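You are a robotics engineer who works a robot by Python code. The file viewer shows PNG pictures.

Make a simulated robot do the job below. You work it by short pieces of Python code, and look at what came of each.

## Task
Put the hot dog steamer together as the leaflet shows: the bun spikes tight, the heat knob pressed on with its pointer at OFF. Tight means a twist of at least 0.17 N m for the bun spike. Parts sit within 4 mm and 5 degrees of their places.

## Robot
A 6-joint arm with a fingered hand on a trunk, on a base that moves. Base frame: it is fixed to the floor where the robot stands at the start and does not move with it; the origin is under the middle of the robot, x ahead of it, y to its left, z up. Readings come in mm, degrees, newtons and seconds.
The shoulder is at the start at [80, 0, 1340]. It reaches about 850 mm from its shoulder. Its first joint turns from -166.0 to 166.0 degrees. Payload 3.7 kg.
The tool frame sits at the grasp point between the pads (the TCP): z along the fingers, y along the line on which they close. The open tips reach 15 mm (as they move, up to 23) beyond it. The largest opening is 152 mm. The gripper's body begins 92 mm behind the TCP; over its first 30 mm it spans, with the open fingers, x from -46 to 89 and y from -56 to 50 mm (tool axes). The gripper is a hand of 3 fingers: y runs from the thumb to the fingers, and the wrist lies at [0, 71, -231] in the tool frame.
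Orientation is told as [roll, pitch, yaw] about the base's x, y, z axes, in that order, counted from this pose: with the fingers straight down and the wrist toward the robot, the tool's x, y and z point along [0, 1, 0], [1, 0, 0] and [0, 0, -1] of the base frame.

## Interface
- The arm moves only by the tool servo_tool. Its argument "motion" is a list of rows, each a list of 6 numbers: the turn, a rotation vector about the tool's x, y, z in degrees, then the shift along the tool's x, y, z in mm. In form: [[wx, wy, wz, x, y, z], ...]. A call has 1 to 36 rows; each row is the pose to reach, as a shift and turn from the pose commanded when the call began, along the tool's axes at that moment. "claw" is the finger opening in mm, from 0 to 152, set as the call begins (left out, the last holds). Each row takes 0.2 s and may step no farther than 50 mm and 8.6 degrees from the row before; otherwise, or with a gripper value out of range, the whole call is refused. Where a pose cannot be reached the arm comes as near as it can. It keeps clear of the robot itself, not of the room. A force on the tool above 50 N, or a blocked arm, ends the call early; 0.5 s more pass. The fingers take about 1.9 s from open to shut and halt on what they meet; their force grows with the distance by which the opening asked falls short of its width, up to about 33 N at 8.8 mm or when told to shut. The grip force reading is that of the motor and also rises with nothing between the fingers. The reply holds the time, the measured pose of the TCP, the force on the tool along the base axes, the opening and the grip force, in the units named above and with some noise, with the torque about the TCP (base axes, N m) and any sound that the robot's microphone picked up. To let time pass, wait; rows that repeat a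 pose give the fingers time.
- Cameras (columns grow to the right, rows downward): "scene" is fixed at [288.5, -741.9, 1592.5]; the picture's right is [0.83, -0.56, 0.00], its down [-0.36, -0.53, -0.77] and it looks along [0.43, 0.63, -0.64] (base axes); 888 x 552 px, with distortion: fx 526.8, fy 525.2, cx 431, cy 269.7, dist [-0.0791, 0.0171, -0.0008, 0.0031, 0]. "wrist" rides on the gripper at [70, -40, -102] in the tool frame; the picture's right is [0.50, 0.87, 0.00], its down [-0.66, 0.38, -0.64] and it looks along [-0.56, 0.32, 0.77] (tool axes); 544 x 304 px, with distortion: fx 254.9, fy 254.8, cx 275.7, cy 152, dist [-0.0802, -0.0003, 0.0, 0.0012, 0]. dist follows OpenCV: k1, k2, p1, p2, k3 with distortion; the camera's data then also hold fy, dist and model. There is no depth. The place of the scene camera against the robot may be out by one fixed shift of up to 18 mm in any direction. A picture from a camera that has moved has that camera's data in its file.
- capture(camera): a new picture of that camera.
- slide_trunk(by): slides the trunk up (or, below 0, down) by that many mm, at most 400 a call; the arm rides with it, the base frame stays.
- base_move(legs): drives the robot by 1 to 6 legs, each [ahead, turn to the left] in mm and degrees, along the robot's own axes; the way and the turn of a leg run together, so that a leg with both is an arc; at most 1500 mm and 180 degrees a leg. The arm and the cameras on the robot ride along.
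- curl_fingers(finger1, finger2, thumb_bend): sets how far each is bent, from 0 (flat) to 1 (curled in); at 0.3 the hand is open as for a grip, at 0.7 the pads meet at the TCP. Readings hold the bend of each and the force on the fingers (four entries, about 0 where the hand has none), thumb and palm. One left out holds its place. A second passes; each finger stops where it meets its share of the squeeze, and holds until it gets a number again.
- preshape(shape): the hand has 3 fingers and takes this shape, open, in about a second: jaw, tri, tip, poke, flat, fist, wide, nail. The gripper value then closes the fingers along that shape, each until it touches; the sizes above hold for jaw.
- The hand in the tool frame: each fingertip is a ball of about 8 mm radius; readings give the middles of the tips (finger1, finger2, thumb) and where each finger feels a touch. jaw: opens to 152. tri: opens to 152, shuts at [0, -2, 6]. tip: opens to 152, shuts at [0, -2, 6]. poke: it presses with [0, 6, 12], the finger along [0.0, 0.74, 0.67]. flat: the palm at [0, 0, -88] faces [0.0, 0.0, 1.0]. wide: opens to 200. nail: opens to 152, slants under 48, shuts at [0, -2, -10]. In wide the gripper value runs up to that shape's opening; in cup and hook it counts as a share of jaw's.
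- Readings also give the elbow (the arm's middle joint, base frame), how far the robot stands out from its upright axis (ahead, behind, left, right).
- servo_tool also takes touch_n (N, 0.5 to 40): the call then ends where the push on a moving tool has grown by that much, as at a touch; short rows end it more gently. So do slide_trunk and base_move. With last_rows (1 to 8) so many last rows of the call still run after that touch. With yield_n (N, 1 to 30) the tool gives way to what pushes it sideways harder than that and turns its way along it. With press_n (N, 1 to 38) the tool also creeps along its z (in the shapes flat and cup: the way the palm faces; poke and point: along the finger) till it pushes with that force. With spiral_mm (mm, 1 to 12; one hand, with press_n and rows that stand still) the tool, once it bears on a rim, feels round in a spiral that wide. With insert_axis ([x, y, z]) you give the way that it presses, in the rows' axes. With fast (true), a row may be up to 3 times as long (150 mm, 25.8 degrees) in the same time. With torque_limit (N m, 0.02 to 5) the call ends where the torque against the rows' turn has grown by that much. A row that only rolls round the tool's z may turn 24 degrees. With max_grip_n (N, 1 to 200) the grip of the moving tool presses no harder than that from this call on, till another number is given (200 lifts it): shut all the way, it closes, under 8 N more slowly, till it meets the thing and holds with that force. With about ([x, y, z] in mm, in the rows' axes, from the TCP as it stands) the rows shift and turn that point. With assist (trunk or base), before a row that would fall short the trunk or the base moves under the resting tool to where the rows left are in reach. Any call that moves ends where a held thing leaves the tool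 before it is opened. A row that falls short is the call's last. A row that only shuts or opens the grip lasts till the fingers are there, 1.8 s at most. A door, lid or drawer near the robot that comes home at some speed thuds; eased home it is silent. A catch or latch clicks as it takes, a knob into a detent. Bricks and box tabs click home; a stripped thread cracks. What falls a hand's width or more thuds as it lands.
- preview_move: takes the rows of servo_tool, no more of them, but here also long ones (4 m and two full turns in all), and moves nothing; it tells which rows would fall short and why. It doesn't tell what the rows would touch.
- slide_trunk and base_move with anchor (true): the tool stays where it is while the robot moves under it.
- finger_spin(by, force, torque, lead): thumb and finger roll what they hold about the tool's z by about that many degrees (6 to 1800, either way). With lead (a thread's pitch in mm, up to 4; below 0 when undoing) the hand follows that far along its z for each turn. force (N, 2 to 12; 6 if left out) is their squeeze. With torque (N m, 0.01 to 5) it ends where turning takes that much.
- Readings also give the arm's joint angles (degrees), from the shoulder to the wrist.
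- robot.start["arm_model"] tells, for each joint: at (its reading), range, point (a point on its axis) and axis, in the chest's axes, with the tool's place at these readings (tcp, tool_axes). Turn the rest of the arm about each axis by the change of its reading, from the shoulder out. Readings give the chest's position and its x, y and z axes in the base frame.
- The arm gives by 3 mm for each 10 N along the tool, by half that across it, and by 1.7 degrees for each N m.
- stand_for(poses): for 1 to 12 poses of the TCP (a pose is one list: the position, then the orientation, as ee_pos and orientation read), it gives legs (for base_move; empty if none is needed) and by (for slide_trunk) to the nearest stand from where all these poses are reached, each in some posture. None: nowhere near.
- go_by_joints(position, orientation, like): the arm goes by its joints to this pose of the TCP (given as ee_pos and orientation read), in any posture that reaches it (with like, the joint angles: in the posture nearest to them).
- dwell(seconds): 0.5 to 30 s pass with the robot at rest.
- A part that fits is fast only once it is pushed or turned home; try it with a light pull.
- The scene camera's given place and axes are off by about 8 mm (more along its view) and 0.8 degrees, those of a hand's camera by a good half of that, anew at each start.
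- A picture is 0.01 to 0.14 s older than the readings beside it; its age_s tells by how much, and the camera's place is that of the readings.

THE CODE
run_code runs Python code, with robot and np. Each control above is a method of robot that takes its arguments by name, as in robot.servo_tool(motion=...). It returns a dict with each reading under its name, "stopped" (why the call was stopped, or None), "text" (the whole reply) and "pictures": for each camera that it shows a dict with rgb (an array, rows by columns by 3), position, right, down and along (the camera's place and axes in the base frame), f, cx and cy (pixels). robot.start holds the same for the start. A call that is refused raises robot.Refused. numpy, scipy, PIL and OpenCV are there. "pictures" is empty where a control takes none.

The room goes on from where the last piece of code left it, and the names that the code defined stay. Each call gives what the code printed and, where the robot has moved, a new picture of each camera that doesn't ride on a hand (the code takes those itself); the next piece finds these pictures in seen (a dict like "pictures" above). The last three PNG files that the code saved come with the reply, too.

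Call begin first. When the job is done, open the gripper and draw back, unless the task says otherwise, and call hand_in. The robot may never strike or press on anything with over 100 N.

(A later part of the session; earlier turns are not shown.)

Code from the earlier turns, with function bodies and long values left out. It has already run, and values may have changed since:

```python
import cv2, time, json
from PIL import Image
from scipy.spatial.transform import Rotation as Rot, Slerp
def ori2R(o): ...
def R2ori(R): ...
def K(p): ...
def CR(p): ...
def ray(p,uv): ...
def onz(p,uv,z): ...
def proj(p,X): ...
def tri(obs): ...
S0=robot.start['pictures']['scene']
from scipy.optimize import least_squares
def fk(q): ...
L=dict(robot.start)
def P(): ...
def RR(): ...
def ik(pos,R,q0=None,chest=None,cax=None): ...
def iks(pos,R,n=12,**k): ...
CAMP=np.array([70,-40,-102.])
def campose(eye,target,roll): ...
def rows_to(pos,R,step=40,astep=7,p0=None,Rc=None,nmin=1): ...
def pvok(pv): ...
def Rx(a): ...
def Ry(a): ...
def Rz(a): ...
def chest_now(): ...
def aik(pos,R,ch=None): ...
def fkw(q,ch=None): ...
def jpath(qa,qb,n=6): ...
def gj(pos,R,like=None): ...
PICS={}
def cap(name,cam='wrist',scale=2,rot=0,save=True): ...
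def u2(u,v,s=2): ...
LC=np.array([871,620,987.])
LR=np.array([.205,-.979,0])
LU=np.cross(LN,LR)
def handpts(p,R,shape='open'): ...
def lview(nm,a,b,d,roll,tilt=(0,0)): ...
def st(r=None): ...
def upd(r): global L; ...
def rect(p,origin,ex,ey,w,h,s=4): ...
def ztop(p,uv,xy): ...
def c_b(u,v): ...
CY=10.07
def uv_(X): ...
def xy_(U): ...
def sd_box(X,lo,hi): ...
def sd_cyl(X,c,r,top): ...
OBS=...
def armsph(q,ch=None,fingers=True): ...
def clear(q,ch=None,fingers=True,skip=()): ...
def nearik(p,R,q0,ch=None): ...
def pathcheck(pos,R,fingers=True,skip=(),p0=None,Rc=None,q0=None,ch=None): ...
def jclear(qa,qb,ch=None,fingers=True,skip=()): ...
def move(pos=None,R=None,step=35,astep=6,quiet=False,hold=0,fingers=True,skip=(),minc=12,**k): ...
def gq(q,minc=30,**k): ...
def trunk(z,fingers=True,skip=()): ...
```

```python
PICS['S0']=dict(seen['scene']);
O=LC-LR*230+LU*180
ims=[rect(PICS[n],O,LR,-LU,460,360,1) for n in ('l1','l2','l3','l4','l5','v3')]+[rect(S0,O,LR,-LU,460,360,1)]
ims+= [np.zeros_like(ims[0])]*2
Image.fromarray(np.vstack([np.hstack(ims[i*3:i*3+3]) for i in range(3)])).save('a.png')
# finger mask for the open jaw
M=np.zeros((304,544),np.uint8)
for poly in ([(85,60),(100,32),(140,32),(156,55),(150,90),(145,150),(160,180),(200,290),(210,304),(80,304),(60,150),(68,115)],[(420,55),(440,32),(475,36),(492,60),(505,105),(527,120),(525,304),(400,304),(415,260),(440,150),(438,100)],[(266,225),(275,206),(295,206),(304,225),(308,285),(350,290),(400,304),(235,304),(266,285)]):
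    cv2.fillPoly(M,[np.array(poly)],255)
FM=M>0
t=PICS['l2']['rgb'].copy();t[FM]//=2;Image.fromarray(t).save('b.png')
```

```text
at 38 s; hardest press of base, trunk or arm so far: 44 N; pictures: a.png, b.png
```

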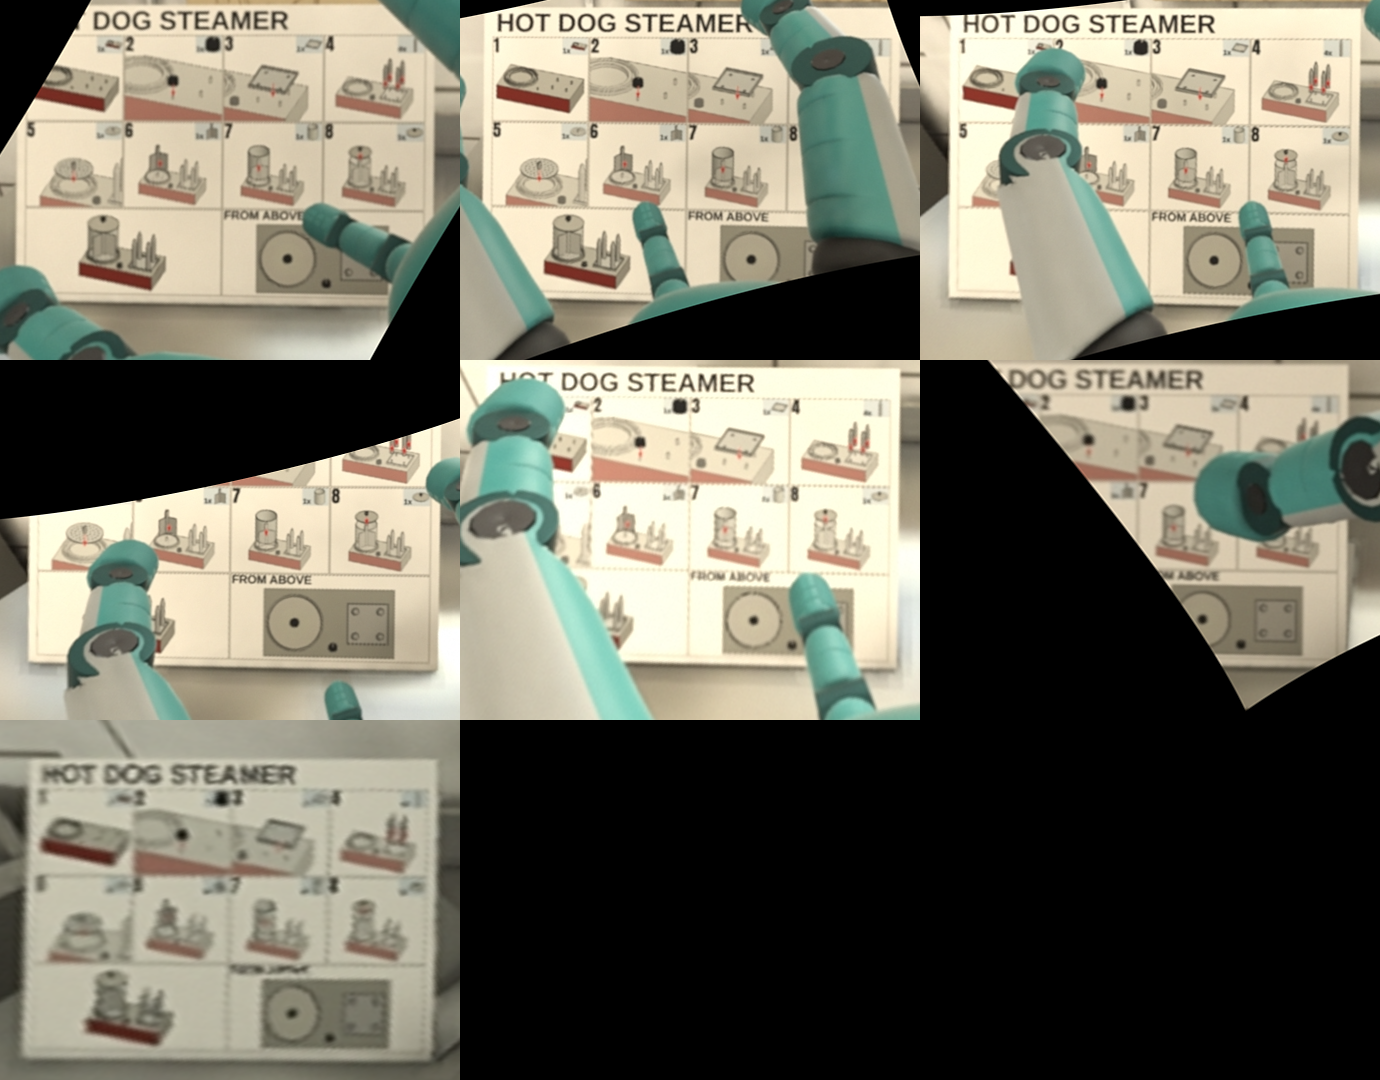

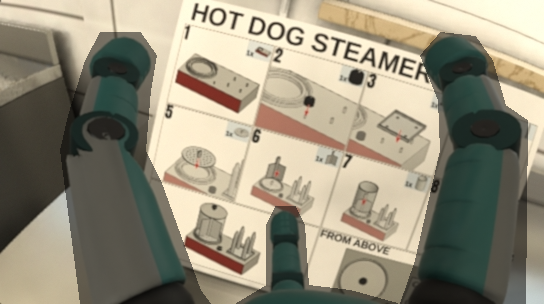

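```python
trunk(1474)
def dirv(az,el): return np.array([np.cos(np.radians(el))*np.cos(np.radians(az)),np.cos(np.radians(el))*np.sin(np.radians(az)),np.sin(np.radians(el))])
cands=[]
for az in (150,170,190,210,230):
  for el in (25,40,55,70):
    for d in (320,400):
      for roll in range(0,360,30):
        p,R=campose(LC+dirv(az,el)*d,LC,roll);m,q=aik(p,R)[0]
        if m>6 and q[3]>22 and abs(q[5])>12:
            c=clear(q)
            if c[0]>70: cands.append((az,el,d,roll,q,R))
print(len(cands))
ch=[];Rs=[PICS[n]['R'] for n in ('l1','l2','l3','l5')]
for i in range(7):
    b=max(cands,key=lambda c:min(Rot.from_matrix(c[5].T@r).magnitude() for r in Rs));Rs.append(b[5]);ch.append(b);print(b[:5],clear(b[4]))
```

```text
t 38.7 pos [755.4, 516.0, 1243.2] ori [83.1, 19.8, -70.7] F [-0.9, -0.1, 1.1] T [0.0, 0.01, 0.01] gap 152.1 g 0.0 q [84.5, 36.8, 0.0, 66.1, 91.7, -62.6, 30.4] STOP: None
85
(210, 25, 400, 150, array([ 59.6,  33.5,   0. ,  78.3, -54.6, -83.1, -83.9])) (115, 'finger', 'steamer')
(190, 70, 400, 60, array([  51.2,   62.8,    0. ,   32.1,  -78.6,  -41.3, -131.2])) (109, 'finger', 'leaf3')
(210, 25, 400, 210, array([  77. ,   51.9,    0. ,   53.6,   -7. , -104.9,  -68.4])) (77, 'finger', 'steamer')
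(150, 25, 400, 240, array([ 49.4,  46.8,   0. ,  56.2,  11.1, -84.7,  33.9])) (132, 'finger', 'leaf2')
(190, 25, 400, 90, array([  39.9,   42.2,    0. ,   25. , -111.4,  -91. ,  -52.5])) (130, 'finger', 'steamer')
(230, 40, 400, 60, array([ 83.6,  26.4,   0. ,  64.4, 131.1, -37.1,  37.9])) (132, 'finger', 'leaf2')
(150, 25, 400, 300, array([ 45.1,  27.8,   0. ,  58.2,  31.5, -13. ,  41.6])) (126, 'finger', 'leaf2')
at 39 s; hardest press of base, trunk or arm so far: 44 N; pictures: scene
```

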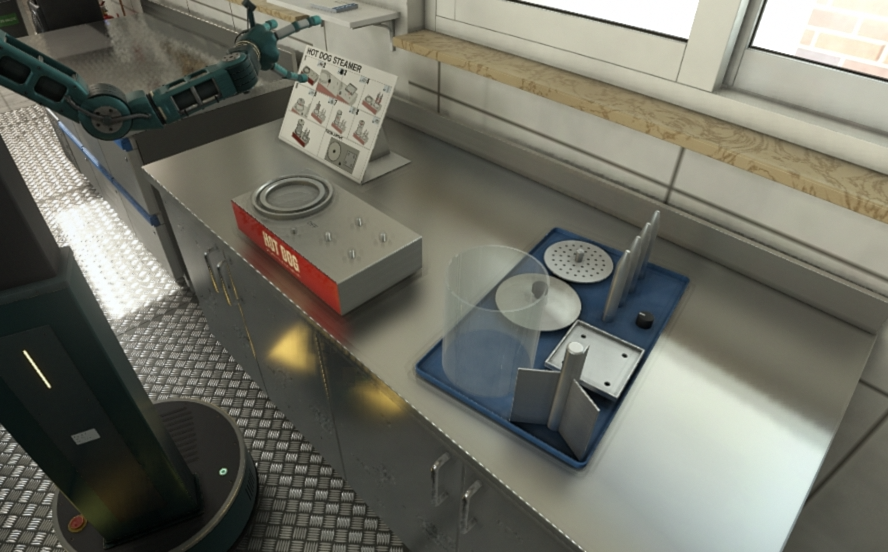

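```python
def gq(q,minc=30,maxstep=45,**k):
    q0=np.array(L['joint angles']);q=np.array(q,float)
    c=jclear(q0,q,**k)
    if c[0]<minc: raise RuntimeError('clearance %s'%(c,))
    n=int(np.ceil(np.abs(q-q0).max()/maxstep))
    for i in range(1,n+1):
        qq=q0+(q-q0)*i/n;p,Rm,_=fkw(qq)
        r=upd(robot.go_by_joints(position=[float(x) for x in p],orientation=[float(x) for x in R2ori(Rm)],like=[float(x) for x in qq]))
        if r['stopped']: st(r);raise RuntimeError('stopped')
    st(r);return r
order=[5,6,3,2,0,1,4]
q=L['joint angles']
for i in order: print(jclear(q,ch[i][4]));q=ch[i][4]
for n,i in enumerate(order):
    gq(ch[i][4],minc=50);upd(robot.dwell(seconds=.5));cap('m%d'%n,save=False)
ims=[PICS['m%d'%n]['rgb'] for n in range(7)];ims.append(ims[0]*0)
Image.fromarray(np.vstack([np.hstack(ims[i*2:i*2+2]) for i in range(4)])).save('a.png')
```

```text
(131, 'finger', 'leaf2')
(93, 'finger', 'leaf1')
(114, 'finger', 'leaf2')
(77, 'finger', 'steamer')
(70, 'finger', 'steamer')
(109, 'finger', 'leaf3')
(102, 'finger', 'leaf2')
t 40.2 pos [742.0, 461.2, 1161.7] ori [48.0, 68.4, -115.0] F [1.1, 0.0, 0.2] T [0.03, -0.03, -0.02] gap 152.1 g 0.0 q [83.6, 26.5, 0.0, 64.3, 131.2, -37.1, 38.1] STOP: None
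t 44.9 pos [661.5, 745.0, 1103.7] ori [88.2, -21.6, -85.6] F [0.1, 0.0, 0.1] T [-0.01, -0.01, 0.01] gap 152.1 g 0.1 q [45.0, 27.9, 0.0, 58.1, 30.9, -12.8, 42.0] STOP: None
t 48.3 pos [659.0, 745.6, 1098.5] ori [28.0, -45.8, -21.4] F [-0.2, 0.0, 0.0] T [0.0, -0.01, 0.01] gap 152.1 g 0.0 q [49.3, 46.8, 0.0, 56.2, 11.0, -84.9, 33.8] STOP: None
t 52.8 pos [655.8, 498.8, 1097.1] ori [-3.8, -33.9, 72.3] F [-0.6, -0.8, 1.2] T [0.03, 0.01, 0.0] gap 152.1 g 0.1 q [77.1, 51.9, 0.0, 53.8, -6.9, -105.0, -68.7] STOP: None
t 55.9 pos [659.9, 494.1, 1098.7] ori [-31.9, 13.1, 105.1] F [-0.6, 0.4, -0.5] T [0.02, -0.03, -0.01] gap 152.1 g 0.0 q [59.5, 33.4, 0.0, 78.3, -54.8, -83.0, -83.6] STOP: None
t 59.0 pos [781.9, 600.5, 1240.9] ori [38.8, 38.6, -162.7] F [1.2, -0.8, -0.1] T [-0.04, 0.0, 0.01] gap 152.1 g 0.1 q [51.1, 62.9, 0.0, 32.2, -78.4, -41.5, -131.4] STOP: None
t 62.5 pos [631.0, 573.7, 1099.9] ori [-34.6, 67.1, 110.3] F [0.5, 0.8, 0.2] T [-0.01, 0.01, 0.01] gap 152.1 g 0.0 q [39.8, 43.3, 0.0, 22.1, -111.5, -92.0, -50.8] STOP: None
at 63 s; hardest press of base, trunk or arm so far: 44 N; pictures: scene, a.png
```

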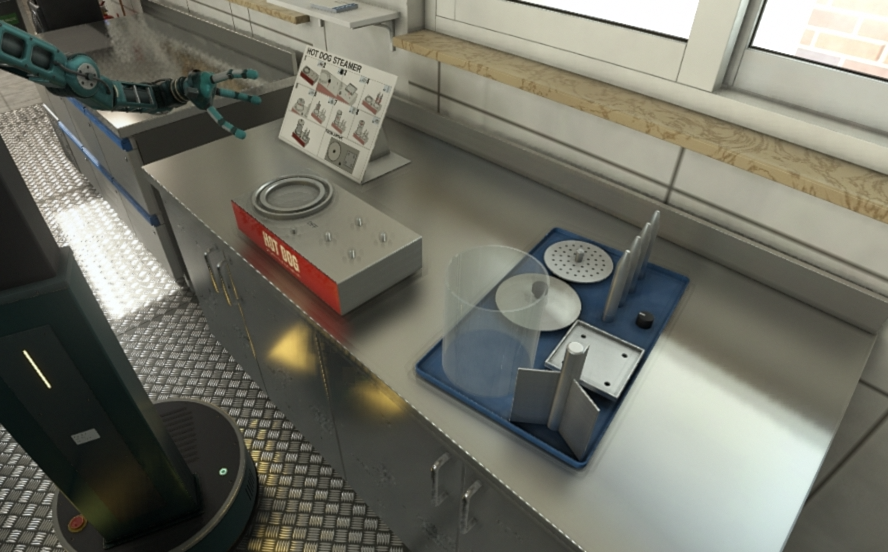

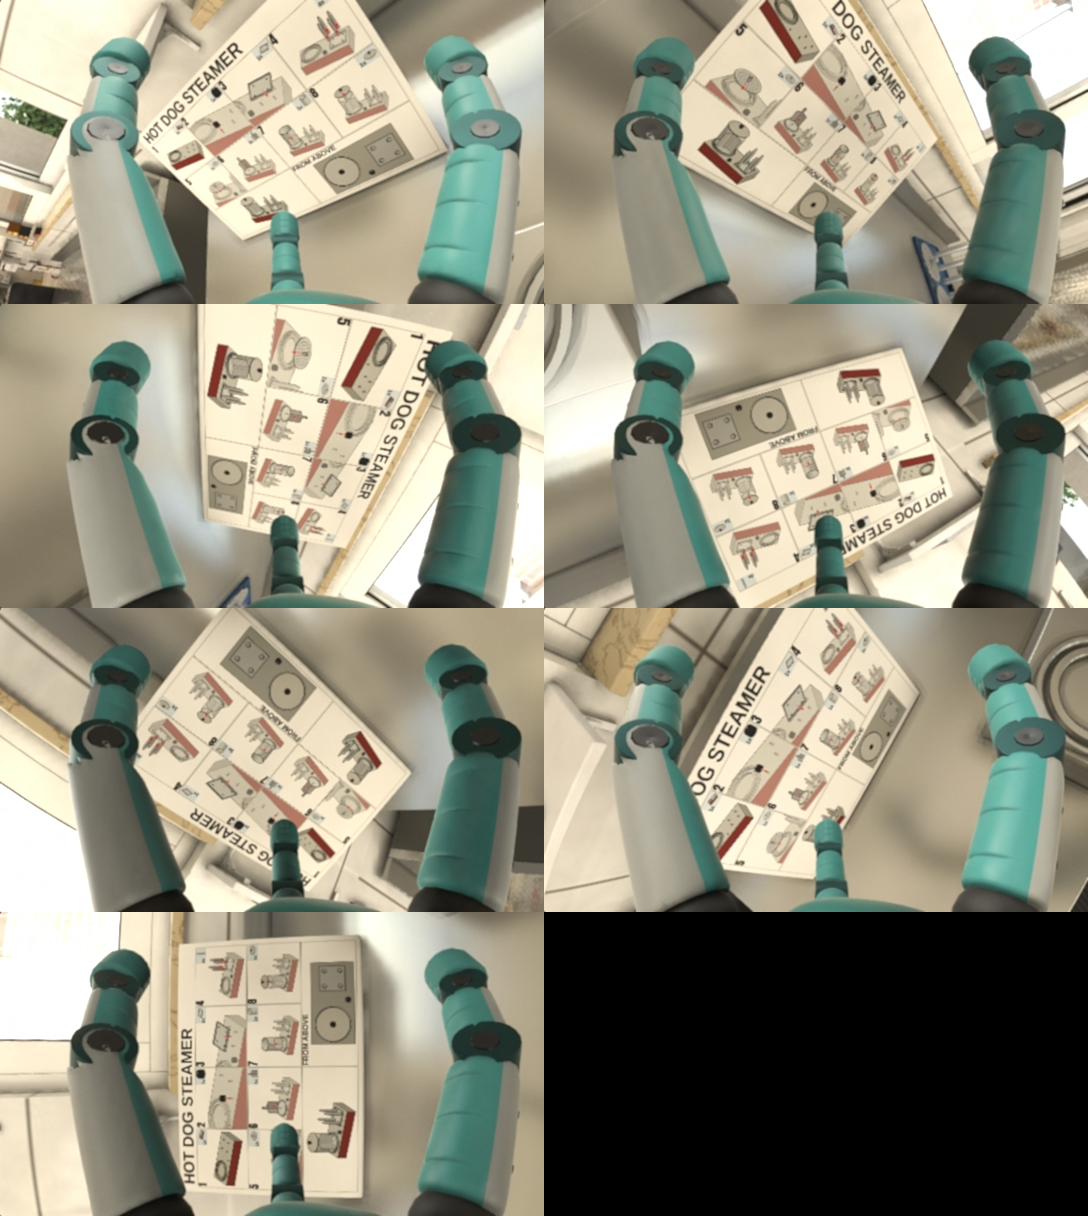

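```python
names=['m6','l1','l2','l3','l4','l5','v3','m0','m1','m2','m3','m4','m5','S0']
PICS['S0']=dict(S0)
SC=2
def rectg(n):
    p=PICS[n];g=cv2.cvtColor(rect(p,O,LR,-LU,460,360,SC),cv2.COLOR_RGB2GRAY).astype('f')
    mk=np.full(p['rgb'].shape,255,np.uint8)
    if n!='S0': mk[FM]=0
    m=rect(dict(p,rgb=mk),O,LR,-LU,460,360,SC)[...,0]>250
    return g,m
RG={n:rectg(n) for n in names}
ref,rm=RG['m6']
cm=cv2.erode(rm.astype(np.uint8),np.ones((61,61)));cm[:40]=0;cm[590:]=0;cm[:,:90]=0;cm[:,840:]=0
fp=cv2.goodFeaturesToTrack(cv2.GaussianBlur(ref,(0,0),3),70,.02,40,mask=cm,blockSize=21).reshape(-1,2).round().astype(int)
def subpix(r):
    _,mx,_,(x,y)=cv2.minMaxLoc(r)
    if not(0<x<r.shape[1]-1 and 0<y<r.shape[0]-1): return None,0
    dx=.5*(r[y,x-1]-r[y,x+1])/(r[y,x-1]-2*r[y,x]+r[y,x+1]);dy=.5*(r[y-1,x]-r[y+1,x])/(r[y-1,x]-2*r[y,x]+r[y+1,x])
    return np.array([x+dx,y+dy]),mx
def match(g,m,H,sr,hw=26):
    gw=cv2.warpPerspective(g,H,g.shape[::-1],flags=cv2.INTER_CUBIC|cv2.WARP_INVERSE_MAP);mw=cv2.warpPerspective(m.astype(np.uint8),H,g.shape[::-1],flags=cv2.WARP_INVERSE_MAP)
    gw=cv2.copyMakeBorder(gw,150,150,150,150,0);mw=cv2.copyMakeBorder(mw,150,150,150,150,0)
    out={}
    for j,(x,y) in enumerate(fp):
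        r=cv2.matchTemplate(gw[y+150-hw-sr:y+150+hw+sr+1,x+150-hw-sr:x+150+hw+sr+1],ref[y-hw:y+hw+1,x-hw:x+hw+1],cv2.TM_CCOEFF_NORMED)
        d,s=subpix(r)
        if d is None or s<.75: continue
        q=np.array([x,y])+d-sr;xi,yi=q.round().astype(int)+150
        if mw[yi-hw:yi+hw,xi-hw:xi+hw].min()==0: continue
        out[j]=cv2.perspectiveTransform(q.reshape(1,1,2),H).ravel()
    return out
OB=[]
for n in names:
    g,m=RG[n];o=match(g,m,np.eye(3),90 if n=='S0' else 45)
    a=np.array([fp[j] for j in o],'f');b=np.array(list(o.values()),'f')
    A_,inl=cv2.estimateAffine2D(a,b,ransacReprojThreshold=4);H=np.vstack([A_,[0,0,1]])
    o=match(g,m,H,8);a=np.array([fp[j] for j in o],'f');b=np.array(list(o.values()),'f')
    H,inl=cv2.findHomography(a,b,cv2.RANSAC,2.5);print(n,len(o),inl.sum(),end='; ')
    for (j,q),ok in zip(o.items(),inl.ravel()):
        if ok: OB.append((n,'L%d'%j,proj(PICS[n],O+LR*(q[0]+.5)/SC-LU*(q[1]+.5)/SC)))
PT0={'L%d'%j:O+LR*(q[0]+.5)/SC-LU*(q[1]+.5)/SC for j,q in enumerate(fp)}
CAMR=np.mean([PICS[n]['R'].T@CR(PICS[n]) for n in names[:-1]],0);u,s,vt=np.linalg.svd(CAMR);CAMR=u@vt
print(np.mean([PICS[n]['R'].T@(PICS[n]['position']-PICS[n]['tcp']) for n in names[:-1]],0),np.round(CAMR,3).tolist())
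from scipy.sparse import lil_matrix
def projc(p,pos,C,X):
    c=(X-pos)@C;x=c[:,0]/c[:,2];y=c[:,1]/c[:,2];r2=x*x+y*y;k1,k2,p1,p2,k3=p['dist'];f=1+k1*r2+k2*r2*r2
    return np.c_[p['f']*(x*f+2*p1*x*y+p2*(r2+2*x*x))+p['cx'],p['fy']*(y*f+p1*(r2+2*y*y)+2*p2*x*y)+p['cy']]
def nomin(p,w=.5):
    Cp=CR(p);Ct=p['R']@CAMR;C=Ct@Rot.from_rotvec(Rot.from_matrix(Ct.T@Cp).as_rotvec()*w).as_matrix()
    return w*p['position']+(1-w)*(p['tcp']+p['R']@CAMP),C
def rv(w): return Rot.from_rotvec(w,degrees=True).as_matrix()
def BA(OB,PT0,w=.5,sp=.7,sr=.1,spx=.3,show=True):
    vs=sorted({o[0] for o in OB});ps=sorted({o[1] for o in OB});nv=len(vs)
    nom={n:((PICS[n]['position'],CR(PICS[n])) if n=='S0' else nomin(PICS[n],w)) for n in vs}
    I={n:np.array([ps.index(o[1]) for o in OB if o[0]==n]) for n in vs};U={n:np.array([o[2] for o in OB if o[0]==n]) for n in vs}
    def pose(x,i):
        n=vs[i];pos,C=nom[n];d=x[6+6*i:12+6*i]
        if n=='S0': return pos+d[:3],C@rv(d[3:])
        return pos+C@x[:3]+d[:3],C@rv(x[3:6])@rv(d[3:])
    def f(x):
        X=x[6+6*nv:].reshape(-1,3);r=[x[:6]/[5,5,5,.7,.7,.7]]
        for i,n in enumerate(vs):
            r.append(x[6+6*i:12+6*i]/([20,20,20,1.5,1.5,1.5] if n=='S0' else [sp]*3+[sr]*3))
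        for i,n in enumerate(vs):
            e=(projc(PICS[n],*pose(x,i),X[I[n]])-U[n]).ravel()/spx
            r.append(np.sign(e)*np.sqrt(2*4*(np.sqrt(1+e*e/4)-1)))
        return np.concatenate(r)
    x0=np.r_[np.zeros(6+6*nv),np.concatenate([PT0[k] for k in ps])]
    Sp=lil_matrix((6+6*nv+2*len(OB),len(x0)),dtype=int)
    for k in range(6+6*nv): Sp[k,k]=1
    k=6+6*nv
    for i,n in enumerate(vs):
        for j in I[n]:
            Sp[k:k+2,:6]=1;Sp[k:k+2,6+6*i:12+6*i]=1;Sp[k:k+2,6+6*nv+3*j:9+6*nv+3*j]=1;k+=2
    from scipy.optimize._numdiff import approx_derivative,group_columns
    gr=group_columns(Sp)
    s=least_squares(f,x0,jac=lambda x:approx_derivative(f,x,method='2-point',abs_step=1e-5,sparsity=(Sp,gr)).toarray(),max_nfev=40)
    x=s.x;cov=np.linalg.inv(s.jac.T@s.jac);sd=np.sqrt(np.diag(cov));X=x[6+6*nv:].reshape(-1,3)
    print('w',w,'cost',round(s.cost,1),'prior',round((s.fun[6:6+6*nv]**2).sum(),1),'HE',x[:6].round(2).tolist(),'sd',sd[:6].round(2).tolist())
    if show:
        for i,n in enumerate(vs): print('  ',n,len(I[n]),x[6+6*i:12+6*i].round(2).tolist(),'rms',np.sqrt(((projc(PICS[n],*pose(x,i),X[I[n]])-U[n])**2).mean()).round(2))
    return dict(he=x[:6],pose={n:pose(x,i) for i,n in enumerate(vs)},pts=dict(zip(ps,X)),sd=dict(zip(ps,sd[6+6*nv:].reshape(-1,3))))
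t0=time.time()
for w in (0,1): BA(OB,PT0,w,show=False)
B=BA(OB,PT0,.5);print(time.time()-t0)
```

```text
m6 70 70; l1 63 63; l2 46 46; l3 44 44; l4 26 26; l5 52 52; v3 22 22; m0 65 65; m1 65 65; m2 64 64; m3 60 60; m4 58 58; m5 54 54; S0 70 70; [  69.9  -40.3 -103.7] [[0.5, -0.663, -0.558], [0.866, 0.383, 0.322], [0.0, -0.644, 0.765]]
w 0 cost 44.8 prior 27.9 HE [-6.2, 2.3, -7.91, -0.31, 0.05, 0.44] sd [0.34, 0.34, 1.03, 0.05, 0.05, 0.1]
w 1 cost 43.3 prior 27.7 HE [-5.83, 1.32, -7.08, -0.32, 0.06, 0.29] sd [0.34, 0.34, 1.03, 0.05, 0.05, 0.1]
w 0.5 cost 35.7 prior 13.4 HE [-6.02, 1.81, -7.49, -0.32, 0.05, 0.36] sd [0.34, 0.34, 1.03, 0.05, 0.05, 0.1]
   S0 70 [-15.01, 5.25, 8.05, 0.86, 0.69, 0.19] rms 0.07
   l1 63 [0.5, 0.23, -0.37, 0.05, -0.03, -0.01] rms 0.04
   l2 46 [-0.17, -0.13, -0.34, -0.02, -0.0, -0.05] rms 0.05
   l3 44 [0.16, 0.2, -0.06, 0.02, -0.05, 0.04] rms 0.06
   l4 26 [-0.3, 0.57, 0.45, 0.04, -0.07, -0.06] rms 0.06
   l5 52 [0.19, 0.0, -0.77, -0.03, 0.02, 0.02] rms 0.08
   m0 65 [0.1, -0.5, 0.09, -0.01, 0.06, -0.01] rms 0.04
   m1 65 [0.28, -0.4, 0.05, -0.05, 0.06, -0.01] rms 0.05
   m2 64 [0.34, -0.03, -0.21, -0.01, -0.0, 0.01] rms 0.06
   m3 60 [-0.02, -0.26, 0.33, -0.05, 0.01, 0.08] rms 0.05
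   m4 58 [-0.18, -0.0, -0.2, 0.0, -0.01, 0.02] rms 0.05
   m5 54 [-0.08, 0.21, 0.64, -0.02, -0.01, -0.02] rms 0.06
   m6 70 [-0.55, -0.03, 0.23, 0.02, -0.01, -0.01] rms 0.07
   v3 22 [-0.26, 0.14, 0.14, 0.05, 0.02, 0.01] rms 0.04
18.70038414001465
at 63 s; hardest press of base, trunk or arm so far: 44 N; pictures: none, as the robot has not moved
```

```python
HE=B['he'].copy();SCP=B['pose']['S0']
def fx(p):
    if isinstance(p,str):
        if p in B['pose'] : 
            pos,C=B['pose'][p];return dict(PICS[p],position=pos,right=C[:,0],down=C[:,1],along=C[:,2])
        p=PICS[p]
    if p['f']>500: pos,C=B['pose']['S0']
    else:
        pos,C=nomin(p);pos=pos+C@B['he'][:3];C=C@rv(B['he'][3:])
    return dict(p,position=pos,right=C[:,0],down=C[:,1],along=C[:,2])
X=np.array([B['pts'][k] for k in B['pts']]);c=X.mean(0);u,s,vt=np.linalg.svd(X-c);n=vt[2]*np.sign(vt[2][2]);print(c,n*100,s,np.degrees(np.arctan2(-n[1],-n[0])))
def onplane(p,uv,c,n):
    d=ray(p,uv);o=p['position'];return o+d*((c-o)@n/(d@n))
print('leaflet bottom corners',onplane(fx('m6'),(360,935-912),c,n),onplane(fx('m6'),(365,1197-912),c,n))
S=fx('S0')
for z in (850,860):
  for nme,uv in dict(cfl=(143,167),cfront=(480,472),backR=(886,333),trayNR=(582,467),trayFR=(689,279),trayFL=(555,228),trayNL=(416,367),leafR=(361,183),knob=(644,323),sp4=(639.5,276.5)).items():
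        X=onz(S,uv,z);print('  ',nme,X,uv_(X))
```

```text
[ 889.2  620.3 1024.6] [-85.3 -15.   50. ] [838.9 654.3   0.7] 9.999403762178034
leaflet bottom corners [838.8 409.8 875.3] [763.9 821.  871.1]
   cfl [360.6 927.4 850. ] [517.2 850.1 850. ]
   cfront [ 581.7 -433.5  850. ] [ 496.9 -528.5  850. ]
   backR [1455.4 -685.6  850. ] [1313.1 -929.5  850. ]
   trayNR [ 717.3 -519.   850. ] [ 615.5 -636.4  850. ]
   trayFR [1261.8 -339.9  850. ] [1182.9 -555.2  850. ]
   trayFL [1155.3  -23.9  850. ] [1133.3 -225.6  850. ]
   trayNL [ 618.  -201.3  850. ] [ 573.3 -306.3  850. ]
   leafR [863.4 449.4 850. ] [928.7 291.5 850. ]
   knob [1061.1 -369.9  850. ] [ 980.1 -549.7  850. ]
   sp4 [1175.3 -269.3  850. ] [1110.1 -470.7  850. ]
   cfl [359.4 905.2 860. ] [512.2 828.4 860. ]
   cfront [ 577.6 -437.5  860. ] [ 492.2 -531.8  860. ]
   backR [1439.7 -686.2  860. ] [1297.5 -927.4  860. ]
   trayNR [ 711.4 -521.9  860. ] [ 609.2 -638.2  860. ]
   trayFR [1248.6 -345.1  860. ] [1169.1 -558.2  860. ]
   trayFL [1143.6  -33.4  860. ] [1120.1 -232.9  860. ]
   trayNL [ 613.4 -208.5  860. ] [ 567.5 -312.5  860. ]
   leafR [855.6 433.6 860. ] [918.2 277.4 860. ]
   knob [1050.6 -374.8  860. ] [ 968.9 -552.7  860. ]
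   sp4 [1163.3 -275.5  860. ] [1097.2 -474.7  860. ]
at 63 s; hardest press of base, trunk or arm so far: 44 N; pictures: none, as the robot has not moved
```

```python
ZC=872
LAY={}
for nme,b,t in (('glass',(243,607),(272,308)),('div',(472,825),(546,553)),('sp1',(660,450),(726,215)),('sp2',(698,397),(765,163)),('sp3',(735,350),(800,118)),('sp4',(769,303),(831,75)),('knob',(785,465),(789,442)),('lid',(414,392),(420,342)),('perf',(556,250),(561,213))):
    Bp=onz(S,c_b(*b),ZC+3);LAY[nme]=ztop(S,c_b(*t),Bp[:2]);print(nme,Bp,LAY[nme],uv_(Bp))
Bp=onz(S,(343,315),ZC);print(Bp,ztop(S,(338,284),Bp[:2]))
for nme,uv in dict(FL=(232,200),FR=(338,284),BR=(422,237),ring=(293,195)).items(): print(nme,onz(S,uv,955),uv_(onz(S,uv,955)))
OBS['counter']=('b',[478,-950,0],[1400,2000,885]);OBS['steamer']=('b',[535,-135,0],[775,315,978])
OBS['glass']=('c',LAY['glass'][:2],85,LAY['glass'][2]+10);OBS['div']=('c',LAY['div'][:2],75,LAY['div'][2]+10);OBS['lid']=('c',LAY['lid'][:2],90,LAY['lid'][2]+15)
for k in ('sp1','sp2','sp3','sp4'): OBS[k]=('c',LAY[k][:2],15,LAY[k][2]+5)
OBS.update(leaf1=('b',[885,250,0],[1150,690,970]),leaf2=('b',[935,250,0],[1150,690,1060]),leaf3=('b',[990,250,0],[1150,690,1155]))
# top-down pose over the steamer's left end
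for yaw in (100,120,140):
    print(aik([520,250,1130],ori2R([0,0,yaw]))[0])
q=aik([520,250,1130],ori2R([0,0,125]))[0][1];print(q,jclear(L['joint angles'],q))
```

```text
glass [ 719.5 -286.1  875. ] [ 717.8 -284.5 1075.7] [ 658.4 -407.5  875. ]
div [ 721.6 -448.5  875. ] [ 721.6 -448.5 1060.5] [ 632.1 -567.8  875. ]
sp1 [ 987.  -332.1  875. ] [ 985.7 -329.9 1041. ] [ 913.7 -499.6  875. ]
sp2 [1040.1 -315.3  875. ] [1038.7 -312.8 1042.1] [ 969.  -492.4  875. ]
sp3 [1092.1 -300.7  875. ] [1089.9 -296.6 1042.3] [1022.7 -487.   875. ]
sp4 [1145.8 -284.1  875. ] [1142.8 -278.3 1041.3] [1078.5 -480.   875. ]
knob [1035.9 -381.1  875. ] [1035.  -379.1  891.9] [ 953.3 -556.4  875. ]
lid [ 906.1 -216.9  875. ] [ 905.  -215.6  913.3] [ 854.3 -372.   875. ]
perf [1075.5 -170.9  875. ] [1074.2 -169.2  904.2] [1029.  -356.3  875. ]
[562.6 -23.7 872. ] [561.5 -23.3 953.6]
FL [492.6 389.4 955. ] [553.1 297.3 955. ]
FR [560.9 -24.8 955. ] [ 547.9 -122.5  955. ]
BR [776.4  11.1 955. ] [ 766.4 -124.8  955. ]
ring [620.8 326.6 955. ] [668.3 213.  955. ]
(np.float64(6.275836824738036), array([  91.4,   35.2,    0. ,   95.3,  -39.3, -108.7, -131.5]))
(np.float64(12.971813472249593), array([  93.1,   32.3,    0. ,  101.1,  -28.8, -102. , -147. ]))
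(np.float64(9.071956077956344), array([  95.8,   30.3,    0. ,  104.9,  -15.5,  -97.6, -162.9]))
[  93.7   31.7    0.   102.3  -25.7 -100.7 -150.9] (41, 'finger', 'steamer')
at 63 s; hardest press of base, trunk or arm so far: 44 N; pictures: none, as the robot has not moved
```

```python
def simbase(legs,ch=None):
    x,y,z,h=chest_now() if ch is None else ch;out=[]
    for a,t in legs:
        n=int(max(abs(a)/25,abs(t)/4,1))
        for i in range(n):
            h+=t/n/2;x+=a/n*np.cos(np.radians(h));y+=a/n*np.sin(np.radians(h));h+=t/n/2;out.append((x,y,z,h))
    return out
UMAX=130
def drive(legs,minc=30,fingers=True,skip=(),dry=False,**k):
    cs=simbase(legs);w=min((clear(L['joint angles'],c,fingers,skip) for c in cs),key=lambda c:c[0]);um=max(uv_(c[:3])[0] for c in cs)
    print('drive clear',w,'umax',round(um),'end',np.array(cs[-1]),uv_(cs[-1][:3]))
    if dry: return
    if w[0]<minc or um>UMAX: raise RuntimeError('drive unsafe')
    r=upd(robot.base_move(legs=[[float(a),float(b)] for a,b in legs],**k));st(r);c=chest_now();print('   base',np.array(c),uv_(c[:3]));return r
c=chest_now()
best=None
qc=aik([80+570,0,-230],ori2R([0,0,145]),(0,0,0,0))[0];print(qc)
qc=qc[1].copy();qc[0]=75
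print(jclear(L['joint angles'],qc))
qm=[45,55,0,60,-80,-90,-90];print(jclear(L['joint angles'],qm),jclear(qm,qc))
```

```text
(np.float64(14.032583252123814), array([  -4.5,   56.4,    0. ,   78.5,  -24.6, -101. , -152.7]))
(87, 'finger', 'steamer')
(109, 'finger', 'steamer') (168, 'finger', 'shelf')
at 63 s; hardest press of base, trunk or arm so far: 44 N; pictures: none, as the robot has not moved
```

```python
gq(qm);qc[0]=90;gq(qc);print(L['stands out'])
qc[0]=70;gq(qc)
drive([[-260,0]]);qc[0]=35;gq(qc);drive([[0,-70]]);qc[0]=-5;gq(qc)
cap('s0')
```

```text
t 64.7 pos [681.0, 591.1, 1270.0] ori [-31.2, 35.4, 105.9] F [-0.2, -0.3, -0.3] T [-0.01, 0.06, 0.0] gap 152.1 g 0.0 q [45.0, 55.1, 0.0, 60.4, -79.7, -90.1, -90.4] STOP: None
t 67.5 pos [620.9, 266.5, 1246.7] ori [0.0, -0.1, 130.6] F [0.3, 0.7, 0.2] T [0.0, 0.02, -0.02] gap 152.1 g 0.0 q [89.9, 56.4, 0.0, 78.9, -24.6, -101.3, -152.7] STOP: None
[268.0, 268.0, 304.0, 646.0]
t 68.8 pos [635.8, 464.3, 1246.9] ori [-0.2, 0.2, 150.6] F [0.1, -0.3, 0.7] T [0.02, 0.01, -0.01] gap 152.1 g 0.0 q [69.7, 56.4, 0.0, 78.8, -24.9, -101.2, -152.5] STOP: None
drive clear (227, 'finger', 'leaf3') umax 104 end [  12.4   69.7 1475.8   80.2] [  24.4   66.4 1475.8]
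t 71.1 pos [592.6, 204.9, 1247.5] ori [-0.2, 0.2, 150.5] F [0.4, 0.8, 0.3] T [0.02, 0.04, 0.0] gap 152.1 g 0.0 q [69.8, 56.5, 0.0, 78.7, -24.9, -101.1, -152.5] STOP: None
   base [  12.5   68.4 1476.    80.2] [  24.3   65.2 1476. ]
t 72.9 pos [458.7, 518.8, 1245.5] ori [0.1, -0.3, -174.5] F [-0.5, -1.2, 0.4] T [0.0, 0.01, -0.02] gap 152.1 g 0.1 q [35.1, 56.4, 0.0, 78.7, -24.6, -101.3, -152.9] STOP: None
drive clear (140, 'finger', 'glass') umax 23 end [  11.2   69.2 1476.4   10.2] [  23.1   66.2 1476.4]
t 76.5 pos [581.4, -203.8, 1245.3] ori [0.0, -0.2, 114.7] F [0.9, -0.3, -0.2] T [-0.02, -0.01, -0.01] gap 152.1 g 0.1 q [35.2, 56.5, 0.0, 78.6, -24.5, -101.3, -152.8] STOP: None
   base [  10.9   69.6 1476.4    9.3] [  22.9   66.6 1476.4]
t 78.5 pos [651.7, 179.8, 1245.9] ori [0.3, 0.1, 154.8] F [0.7, -0.5, 0.5] T [-0.02, 0.02, -0.04] gap 152.1 g 0.0 q [-5.2, 56.4, 0.0, 78.8, -25.1, -101.2, -152.9] STOP: None
at 78 s; hardest press of base, trunk or arm so far: 44 N; pictures: scene, s0.png
```

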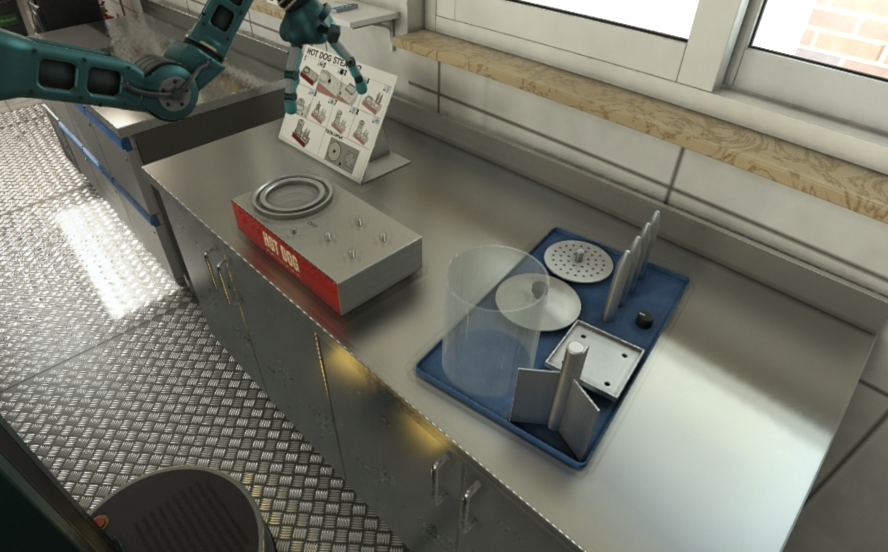

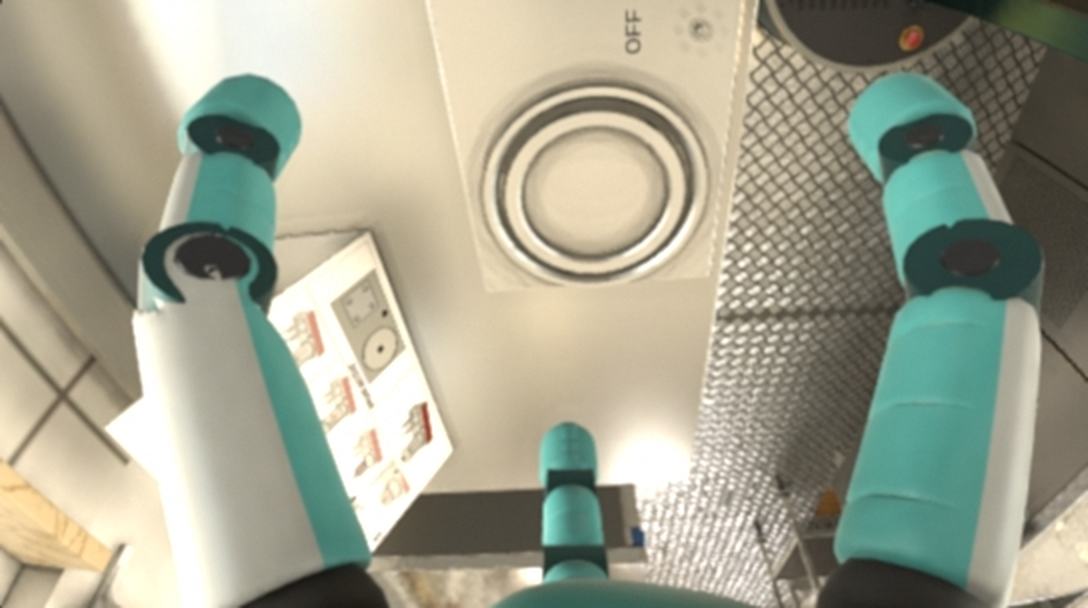

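```python
SHAFT=tri([(fx('s0'),u2(702,29)),(S,(293.5,231.5))]);print(SHAFT);SH=SHAFT[0]
STUD=[onz(S,(220+(u+.5)/5-.5,160+(v+.5)/5-.5),962) for u,v in ((540,385),(660,470),(695,312),(816,387))];print(np.array(STUD),uv_(STUD))
def findview(T,d,az,el,minc=25,rolls=range(0,360,15),pref=None,ch=None):
    best=None;q0=np.array(L['joint angles'] if pref is None else pref)
    for roll in rolls:
        p,R=campose(T+dirv(az,el)*d,T,roll)
        for m,q in aik(p,R,ch)[:2]:
            if m>5 and q[3]>22 and abs(q[5])>12 and clear(q,ch)[0]>minc:
                s=np.abs(q-q0).sum()
                if best is None or s<best[0]: best=(s,roll,q)
    return best
SC_=np.mean(STUD,0)
plan=[(SH,195,190,88),(SH,215,280,50),(SC_,230,280,50),(SC_,220,190,88),(SC_,230,190,50),(SH,215,190,45),(np.array([620,326,965.]),230,190,85)]
q=L['joint angles'];VQ=[]
for T,d,az,el in plan:
    b=findview(T,d,az,el,pref=q);print(b,None if b is None else jclear(q,b[2]))
    if b: q=b[2];VQ.append(q)
```

```text
(array([553.2, 162.7, 971. ]), [0.7, 0.5])
[[609.5 116.2 962. ]
 [623.1  35.7 962. ]
 [689.2 127.1 962. ]
 [703.8  49.3 962. ]] [[620.5   7.8 962. ]
 [619.8 -73.8 962. ]
 [700.9   4.7 962. ]
 [701.6 -74.5 962. ]]
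None None
(np.float64(89.63113705019283), 180, array([   2.6,   22.3,    0. ,   95.3,  -17.1,  -81.2, -156.2])) (34, 'finger', 'steamer')
(np.float64(93.97673618243775), 180, array([  14. ,   41.1,    0. ,   61.7,  -11. ,  -64.3, -163.4])) (32, 'finger', 'steamer')
None None
(np.float64(180.87060201755085), 165, array([  -1.2,   40. ,    0. ,   61. ,  -50.1, -108.7,  -83.2])) (15, 'finger', 'steamer')
None None
None None
at 78 s; hardest press of base, trunk or arm so far: 44 N; pictures: none, as the robot has not moved
```

```python
OBS['steamer']=('b',[540,-130,0],[773,305,962]);OBS['ring']=('c',[621,327],98,978);OBS['studs']=('b',[610,-85,0],[712,18,980]);OBS['shaft']=('c',SH[:2],8,978)
plan=[(SH,215,280,50),(SC_,230,280,50),(SC_,225,190,88),(SH,205,190,88),(np.array([620,326,965.]),240,190,85),(SH,240,190,50),(SC_,250,190,50),(SC_,250,100,60),(SC_,250,10,65)]
q=L['joint angles'];VQ=[]
for T,d,az,el in plan:
    b=findview(T,d,az,el,pref=q);print(b,None if b is None else jclear(q,b[2]))
    if b: q=b[2];VQ.append(q)
for roll in range(0,360,30):
    p,R=campose(SH+dirv(190,88)*205,SH,roll);m,q=aik(p,R)[0];print(roll,round(m),q,clear(q))
```

```text
(np.float64(89.63113705019283), 180, array([   2.6,   22.3,    0. ,   95.3,  -17.1,  -81.2, -156.2])) (33, 'finger', 'studs')
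(np.float64(93.97673618243775), 180, array([  14. ,   41.1,    0. ,   61.7,  -11. ,  -64.3, -163.4])) (30, 'finger', 'studs')
None None
None None
None None
(np.float64(272.75922445529744), 120, array([ -29.2,   13. ,    0. ,   93.9,  -80.3, -102. , -101.1])) (5, 'finger', 'steamer')
(np.float64(58.701794429858786), 120, array([ -11.8,   20.5,    0. ,   82.3,  -75.7,  -84.7, -100.7])) (32, 'finger', 'studs')
(np.float64(319.5357346823424), 255, array([  6.5,  21.7,   0. ,  93.1,  31.1, -80. ,  77.2])) (1, 'finger', 'steamer')
(np.float64(104.42608723537373), 195, array([ 11.9,  43.3,   0. ,  61.8,  29.9, -71. , 113. ])) (24, 'finger', 'studs')
0 35 [  5.6  -1.3   0.  111.9  39.9 -52.2 101.9] (18, 'finger', 'steamer')
30 8 [-12.7   1.    0.  109.2 -21.  -43.2 163.9] (11, 'finger', 'steamer')
60 15 [ -22.5   13.4    0.    93.5  -57.1  -65.3 -156.9] (9, 'finger', 'steamer')
90 27 [ -23.1   30.6    0.    66.4  -68.3  -87.7 -133.6] (10, 'finger', 'steamer')
120 -60 [0. 0. 0. 0. 0. 0. 0.] (229, 'finger', 'counter')
150 -114 [0. 0. 0. 0. 0. 0. 0.] (229, 'finger', 'counter')
180 -140 [0. 0. 0. 0. 0. 0. 0.] (229, 'finger', 'counter')
210 -134 [0. 0. 0. 0. 0. 0. 0.] (229, 'finger', 'counter')
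240 -97 [0. 0. 0. 0. 0. 0. 0.] (229, 'finger', 'counter')
270 -14 [  19.5   45.3    0.    39.3   54.2 -128.6   22.7] (11, 'finger', 'steamer')
300 3 [  22.6   24.     0.    77.9   70.5 -112.3   55. ] (10, 'finger', 'steamer')
330 30 [ 19.3   8.3   0.  100.7  65.3 -84.7  73.8] (17, 'finger', 'steamer')
at 78 s; hardest press of base, trunk or arm so far: 44 N; pictures: none, as the robot has not moved
```

```python
plan=[(SH,215,280,50),(SC_,230,280,50),(SC_,260,190,88),(SH,240,190,88),(np.array([620,326,965.]),270,190,85),(SC_,260,190,55),(SH,250,190,60)]
q=L['joint angles'];VQ=[]
for T,d,az,el in plan:
    b=findview(T,d,az,el,pref=q);print(b,None if b is None else jclear(q,b[2]))
    if b: q=b[2];VQ.append(q)
def gq_safe(q,minc=22,**k):
    q0=np.array(L['joint angles'])
    if jclear(q0,q)[0]>=minc: return gq(q,minc=minc)
    for dq in ([0,8,0,8,0,0,0],[0,15,0,10,0,0,0],[0,25,0,5,0,0,0]):
        a=q0+dq;b=np.array(q)+dq
        if min(jclear(q0,a)[0],jclear(a,b)[0],jclear(b,q)[0])>=minc:
            gq(a,minc=minc);gq(b,minc=minc);return gq(q,minc=minc)
    raise RuntimeError('no safe path')
for i,q in enumerate(VQ):
    gq_safe(q);upd(robot.dwell(seconds=.5));cap('s%d'%(i+1),save=False)
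def sheet(ns,fn='a.png',cols=2,s=1.5):
    ims=[PICS[n]['rgb'] if isinstance(n,str) else n for n in ns]
    while len(ims)%cols: ims.append(ims[0]*0)
    a=Image.fromarray(np.vstack([np.hstack(ims[i:i+cols]) for i in range(0,len(ims),cols)]));a.resize((int(a.width*s),int(a.height*s)),Image.LANCZOS).save(fn)
sheet(['s%d'%(i+1) for i in range(len(VQ))])
```

```text
(np.float64(89.63113705019283), 180, array([   2.6,   22.3,    0. ,   95.3,  -17.1,  -81.2, -156.2])) (33, 'finger', 'studs')
(np.float64(93.97673618243775), 180, array([  14. ,   41.1,    0. ,   61.7,  -11. ,  -64.3, -163.4])) (30, 'finger', 'studs')
(np.float64(98.2591368481882), 75, array([  -8.7,   33. ,    0. ,   71.7,  -58.2,  -65.2, -154. ])) (18, 'finger', 'studs')
(np.float64(64.75335044623031), 75, array([ -23.7,   22.2,    0. ,   87.9,  -63.4,  -80.3, -151.6])) (37, 'finger', 'studs')
(np.float64(57.79282821036402), 60, array([ -34.2,   33.9,    0. ,   70.9,  -61.4,  -64. , -152. ])) (33, 'finger', 'ring')
(np.float64(122.44173291503316), 135, array([  -8.8,   30.4,    0. ,   75.8,  -68.5,  -97.3, -103.7])) (41, 'finger', 'ring')
(np.float64(70.15600265871285), 120, array([ -26.8,   19.3,    0. ,   91.1,  -77.9, -103.5, -113.8])) (47, 'finger', 'studs')
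t 80.2 pos [563.6, 106.3, 1032.1] ori [0.3, 0.1, 160.2] F [-0.3, 0.6, -0.2] T [0.0, 0.01, -0.02] gap 152.1 g 0.0 q [2.7, 22.1, 0.0, 95.7, -17.1, -81.2, -156.5] STOP: None
t 82.3 pos [669.7, 17.4, 1036.3] ori [0.4, 0.0, 160.2] F [0.3, 0.5, 0.2] T [0.02, -0.03, 0.0] gap 152.1 g 0.2 q [13.9, 41.0, 0.0, 62.1, -11.1, -64.5, -163.5] STOP: None
t 84.4 pos [742.0, 12.6, 1170.9] ori [-4.3, 15.5, 159.4] F [0.1, 0.5, 0.7] T [0.0, -0.01, 0.01] gap 152.1 g 0.2 q [13.8, 48.8, 0.0, 70.6, -11.2, -64.7, -163.3] STOP: None
t 87.5 pos [706.0, 95.6, 1217.6] ori [26.7, 34.7, 166.9] F [0.5, -0.4, 0.6] T [-0.02, -0.01, -0.01] gap 152.1 g 0.1 q [-8.7, 41.1, 0.0, 79.9, -58.0, -65.3, -154.3] STOP: None
t 88.5 pos [653.8, 79.8, 1091.7] ori [35.9, 20.9, 171.2] F [-0.4, 0.0, 0.0] T [-0.02, 0.0, 0.03] gap 152.1 g 0.0 q [-8.8, 32.9, 0.0, 72.0, -58.4, -65.2, -154.2] STOP: None
t 90.1 pos [552.0, 158.2, 1080.4] ori [35.7, 20.9, 171.2] F [-0.1, -0.4, -0.4] T [-0.01, 0.02, 0.0] gap 152.1 g 0.0 q [-23.7, 22.0, 0.0, 88.2, -63.6, -80.0, -151.7] STOP: None
t 92.0 pos [608.4, 322.9, 1105.9] ori [36.9, 23.6, -163.8] F [-0.3, -0.2, 1.5] T [0.03, -0.02, 0.01] gap 152.1 g 0.1 q [-34.6, 33.9, 0.0, 71.0, -61.6, -64.6, -152.1] STOP: None
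t 95.5 pos [584.3, 65.7, 1065.4] ori [-1.2, 27.3, 106.1] F [0.9, 0.8, 0.2] T [0.01, -0.01, -0.01] gap 152.1 g 0.0 q [-8.5, 30.5, 0.0, 75.6, -68.3, -96.8, -103.5] STOP: None
t 97.9 pos [491.2, 151.1, 1074.0] ori [6.9, 33.8, 122.8] F [0.3, 0.9, 1.2] T [-0.04, 0.0, 0.01] gap 152.1 g 0.2 q [-27.0, 19.1, 0.0, 91.7, -77.9, -103.8, -114.0] STOP: None
at 98 s; hardest press of base, trunk or arm so far: 44 N; pictures: scene, a.png
```

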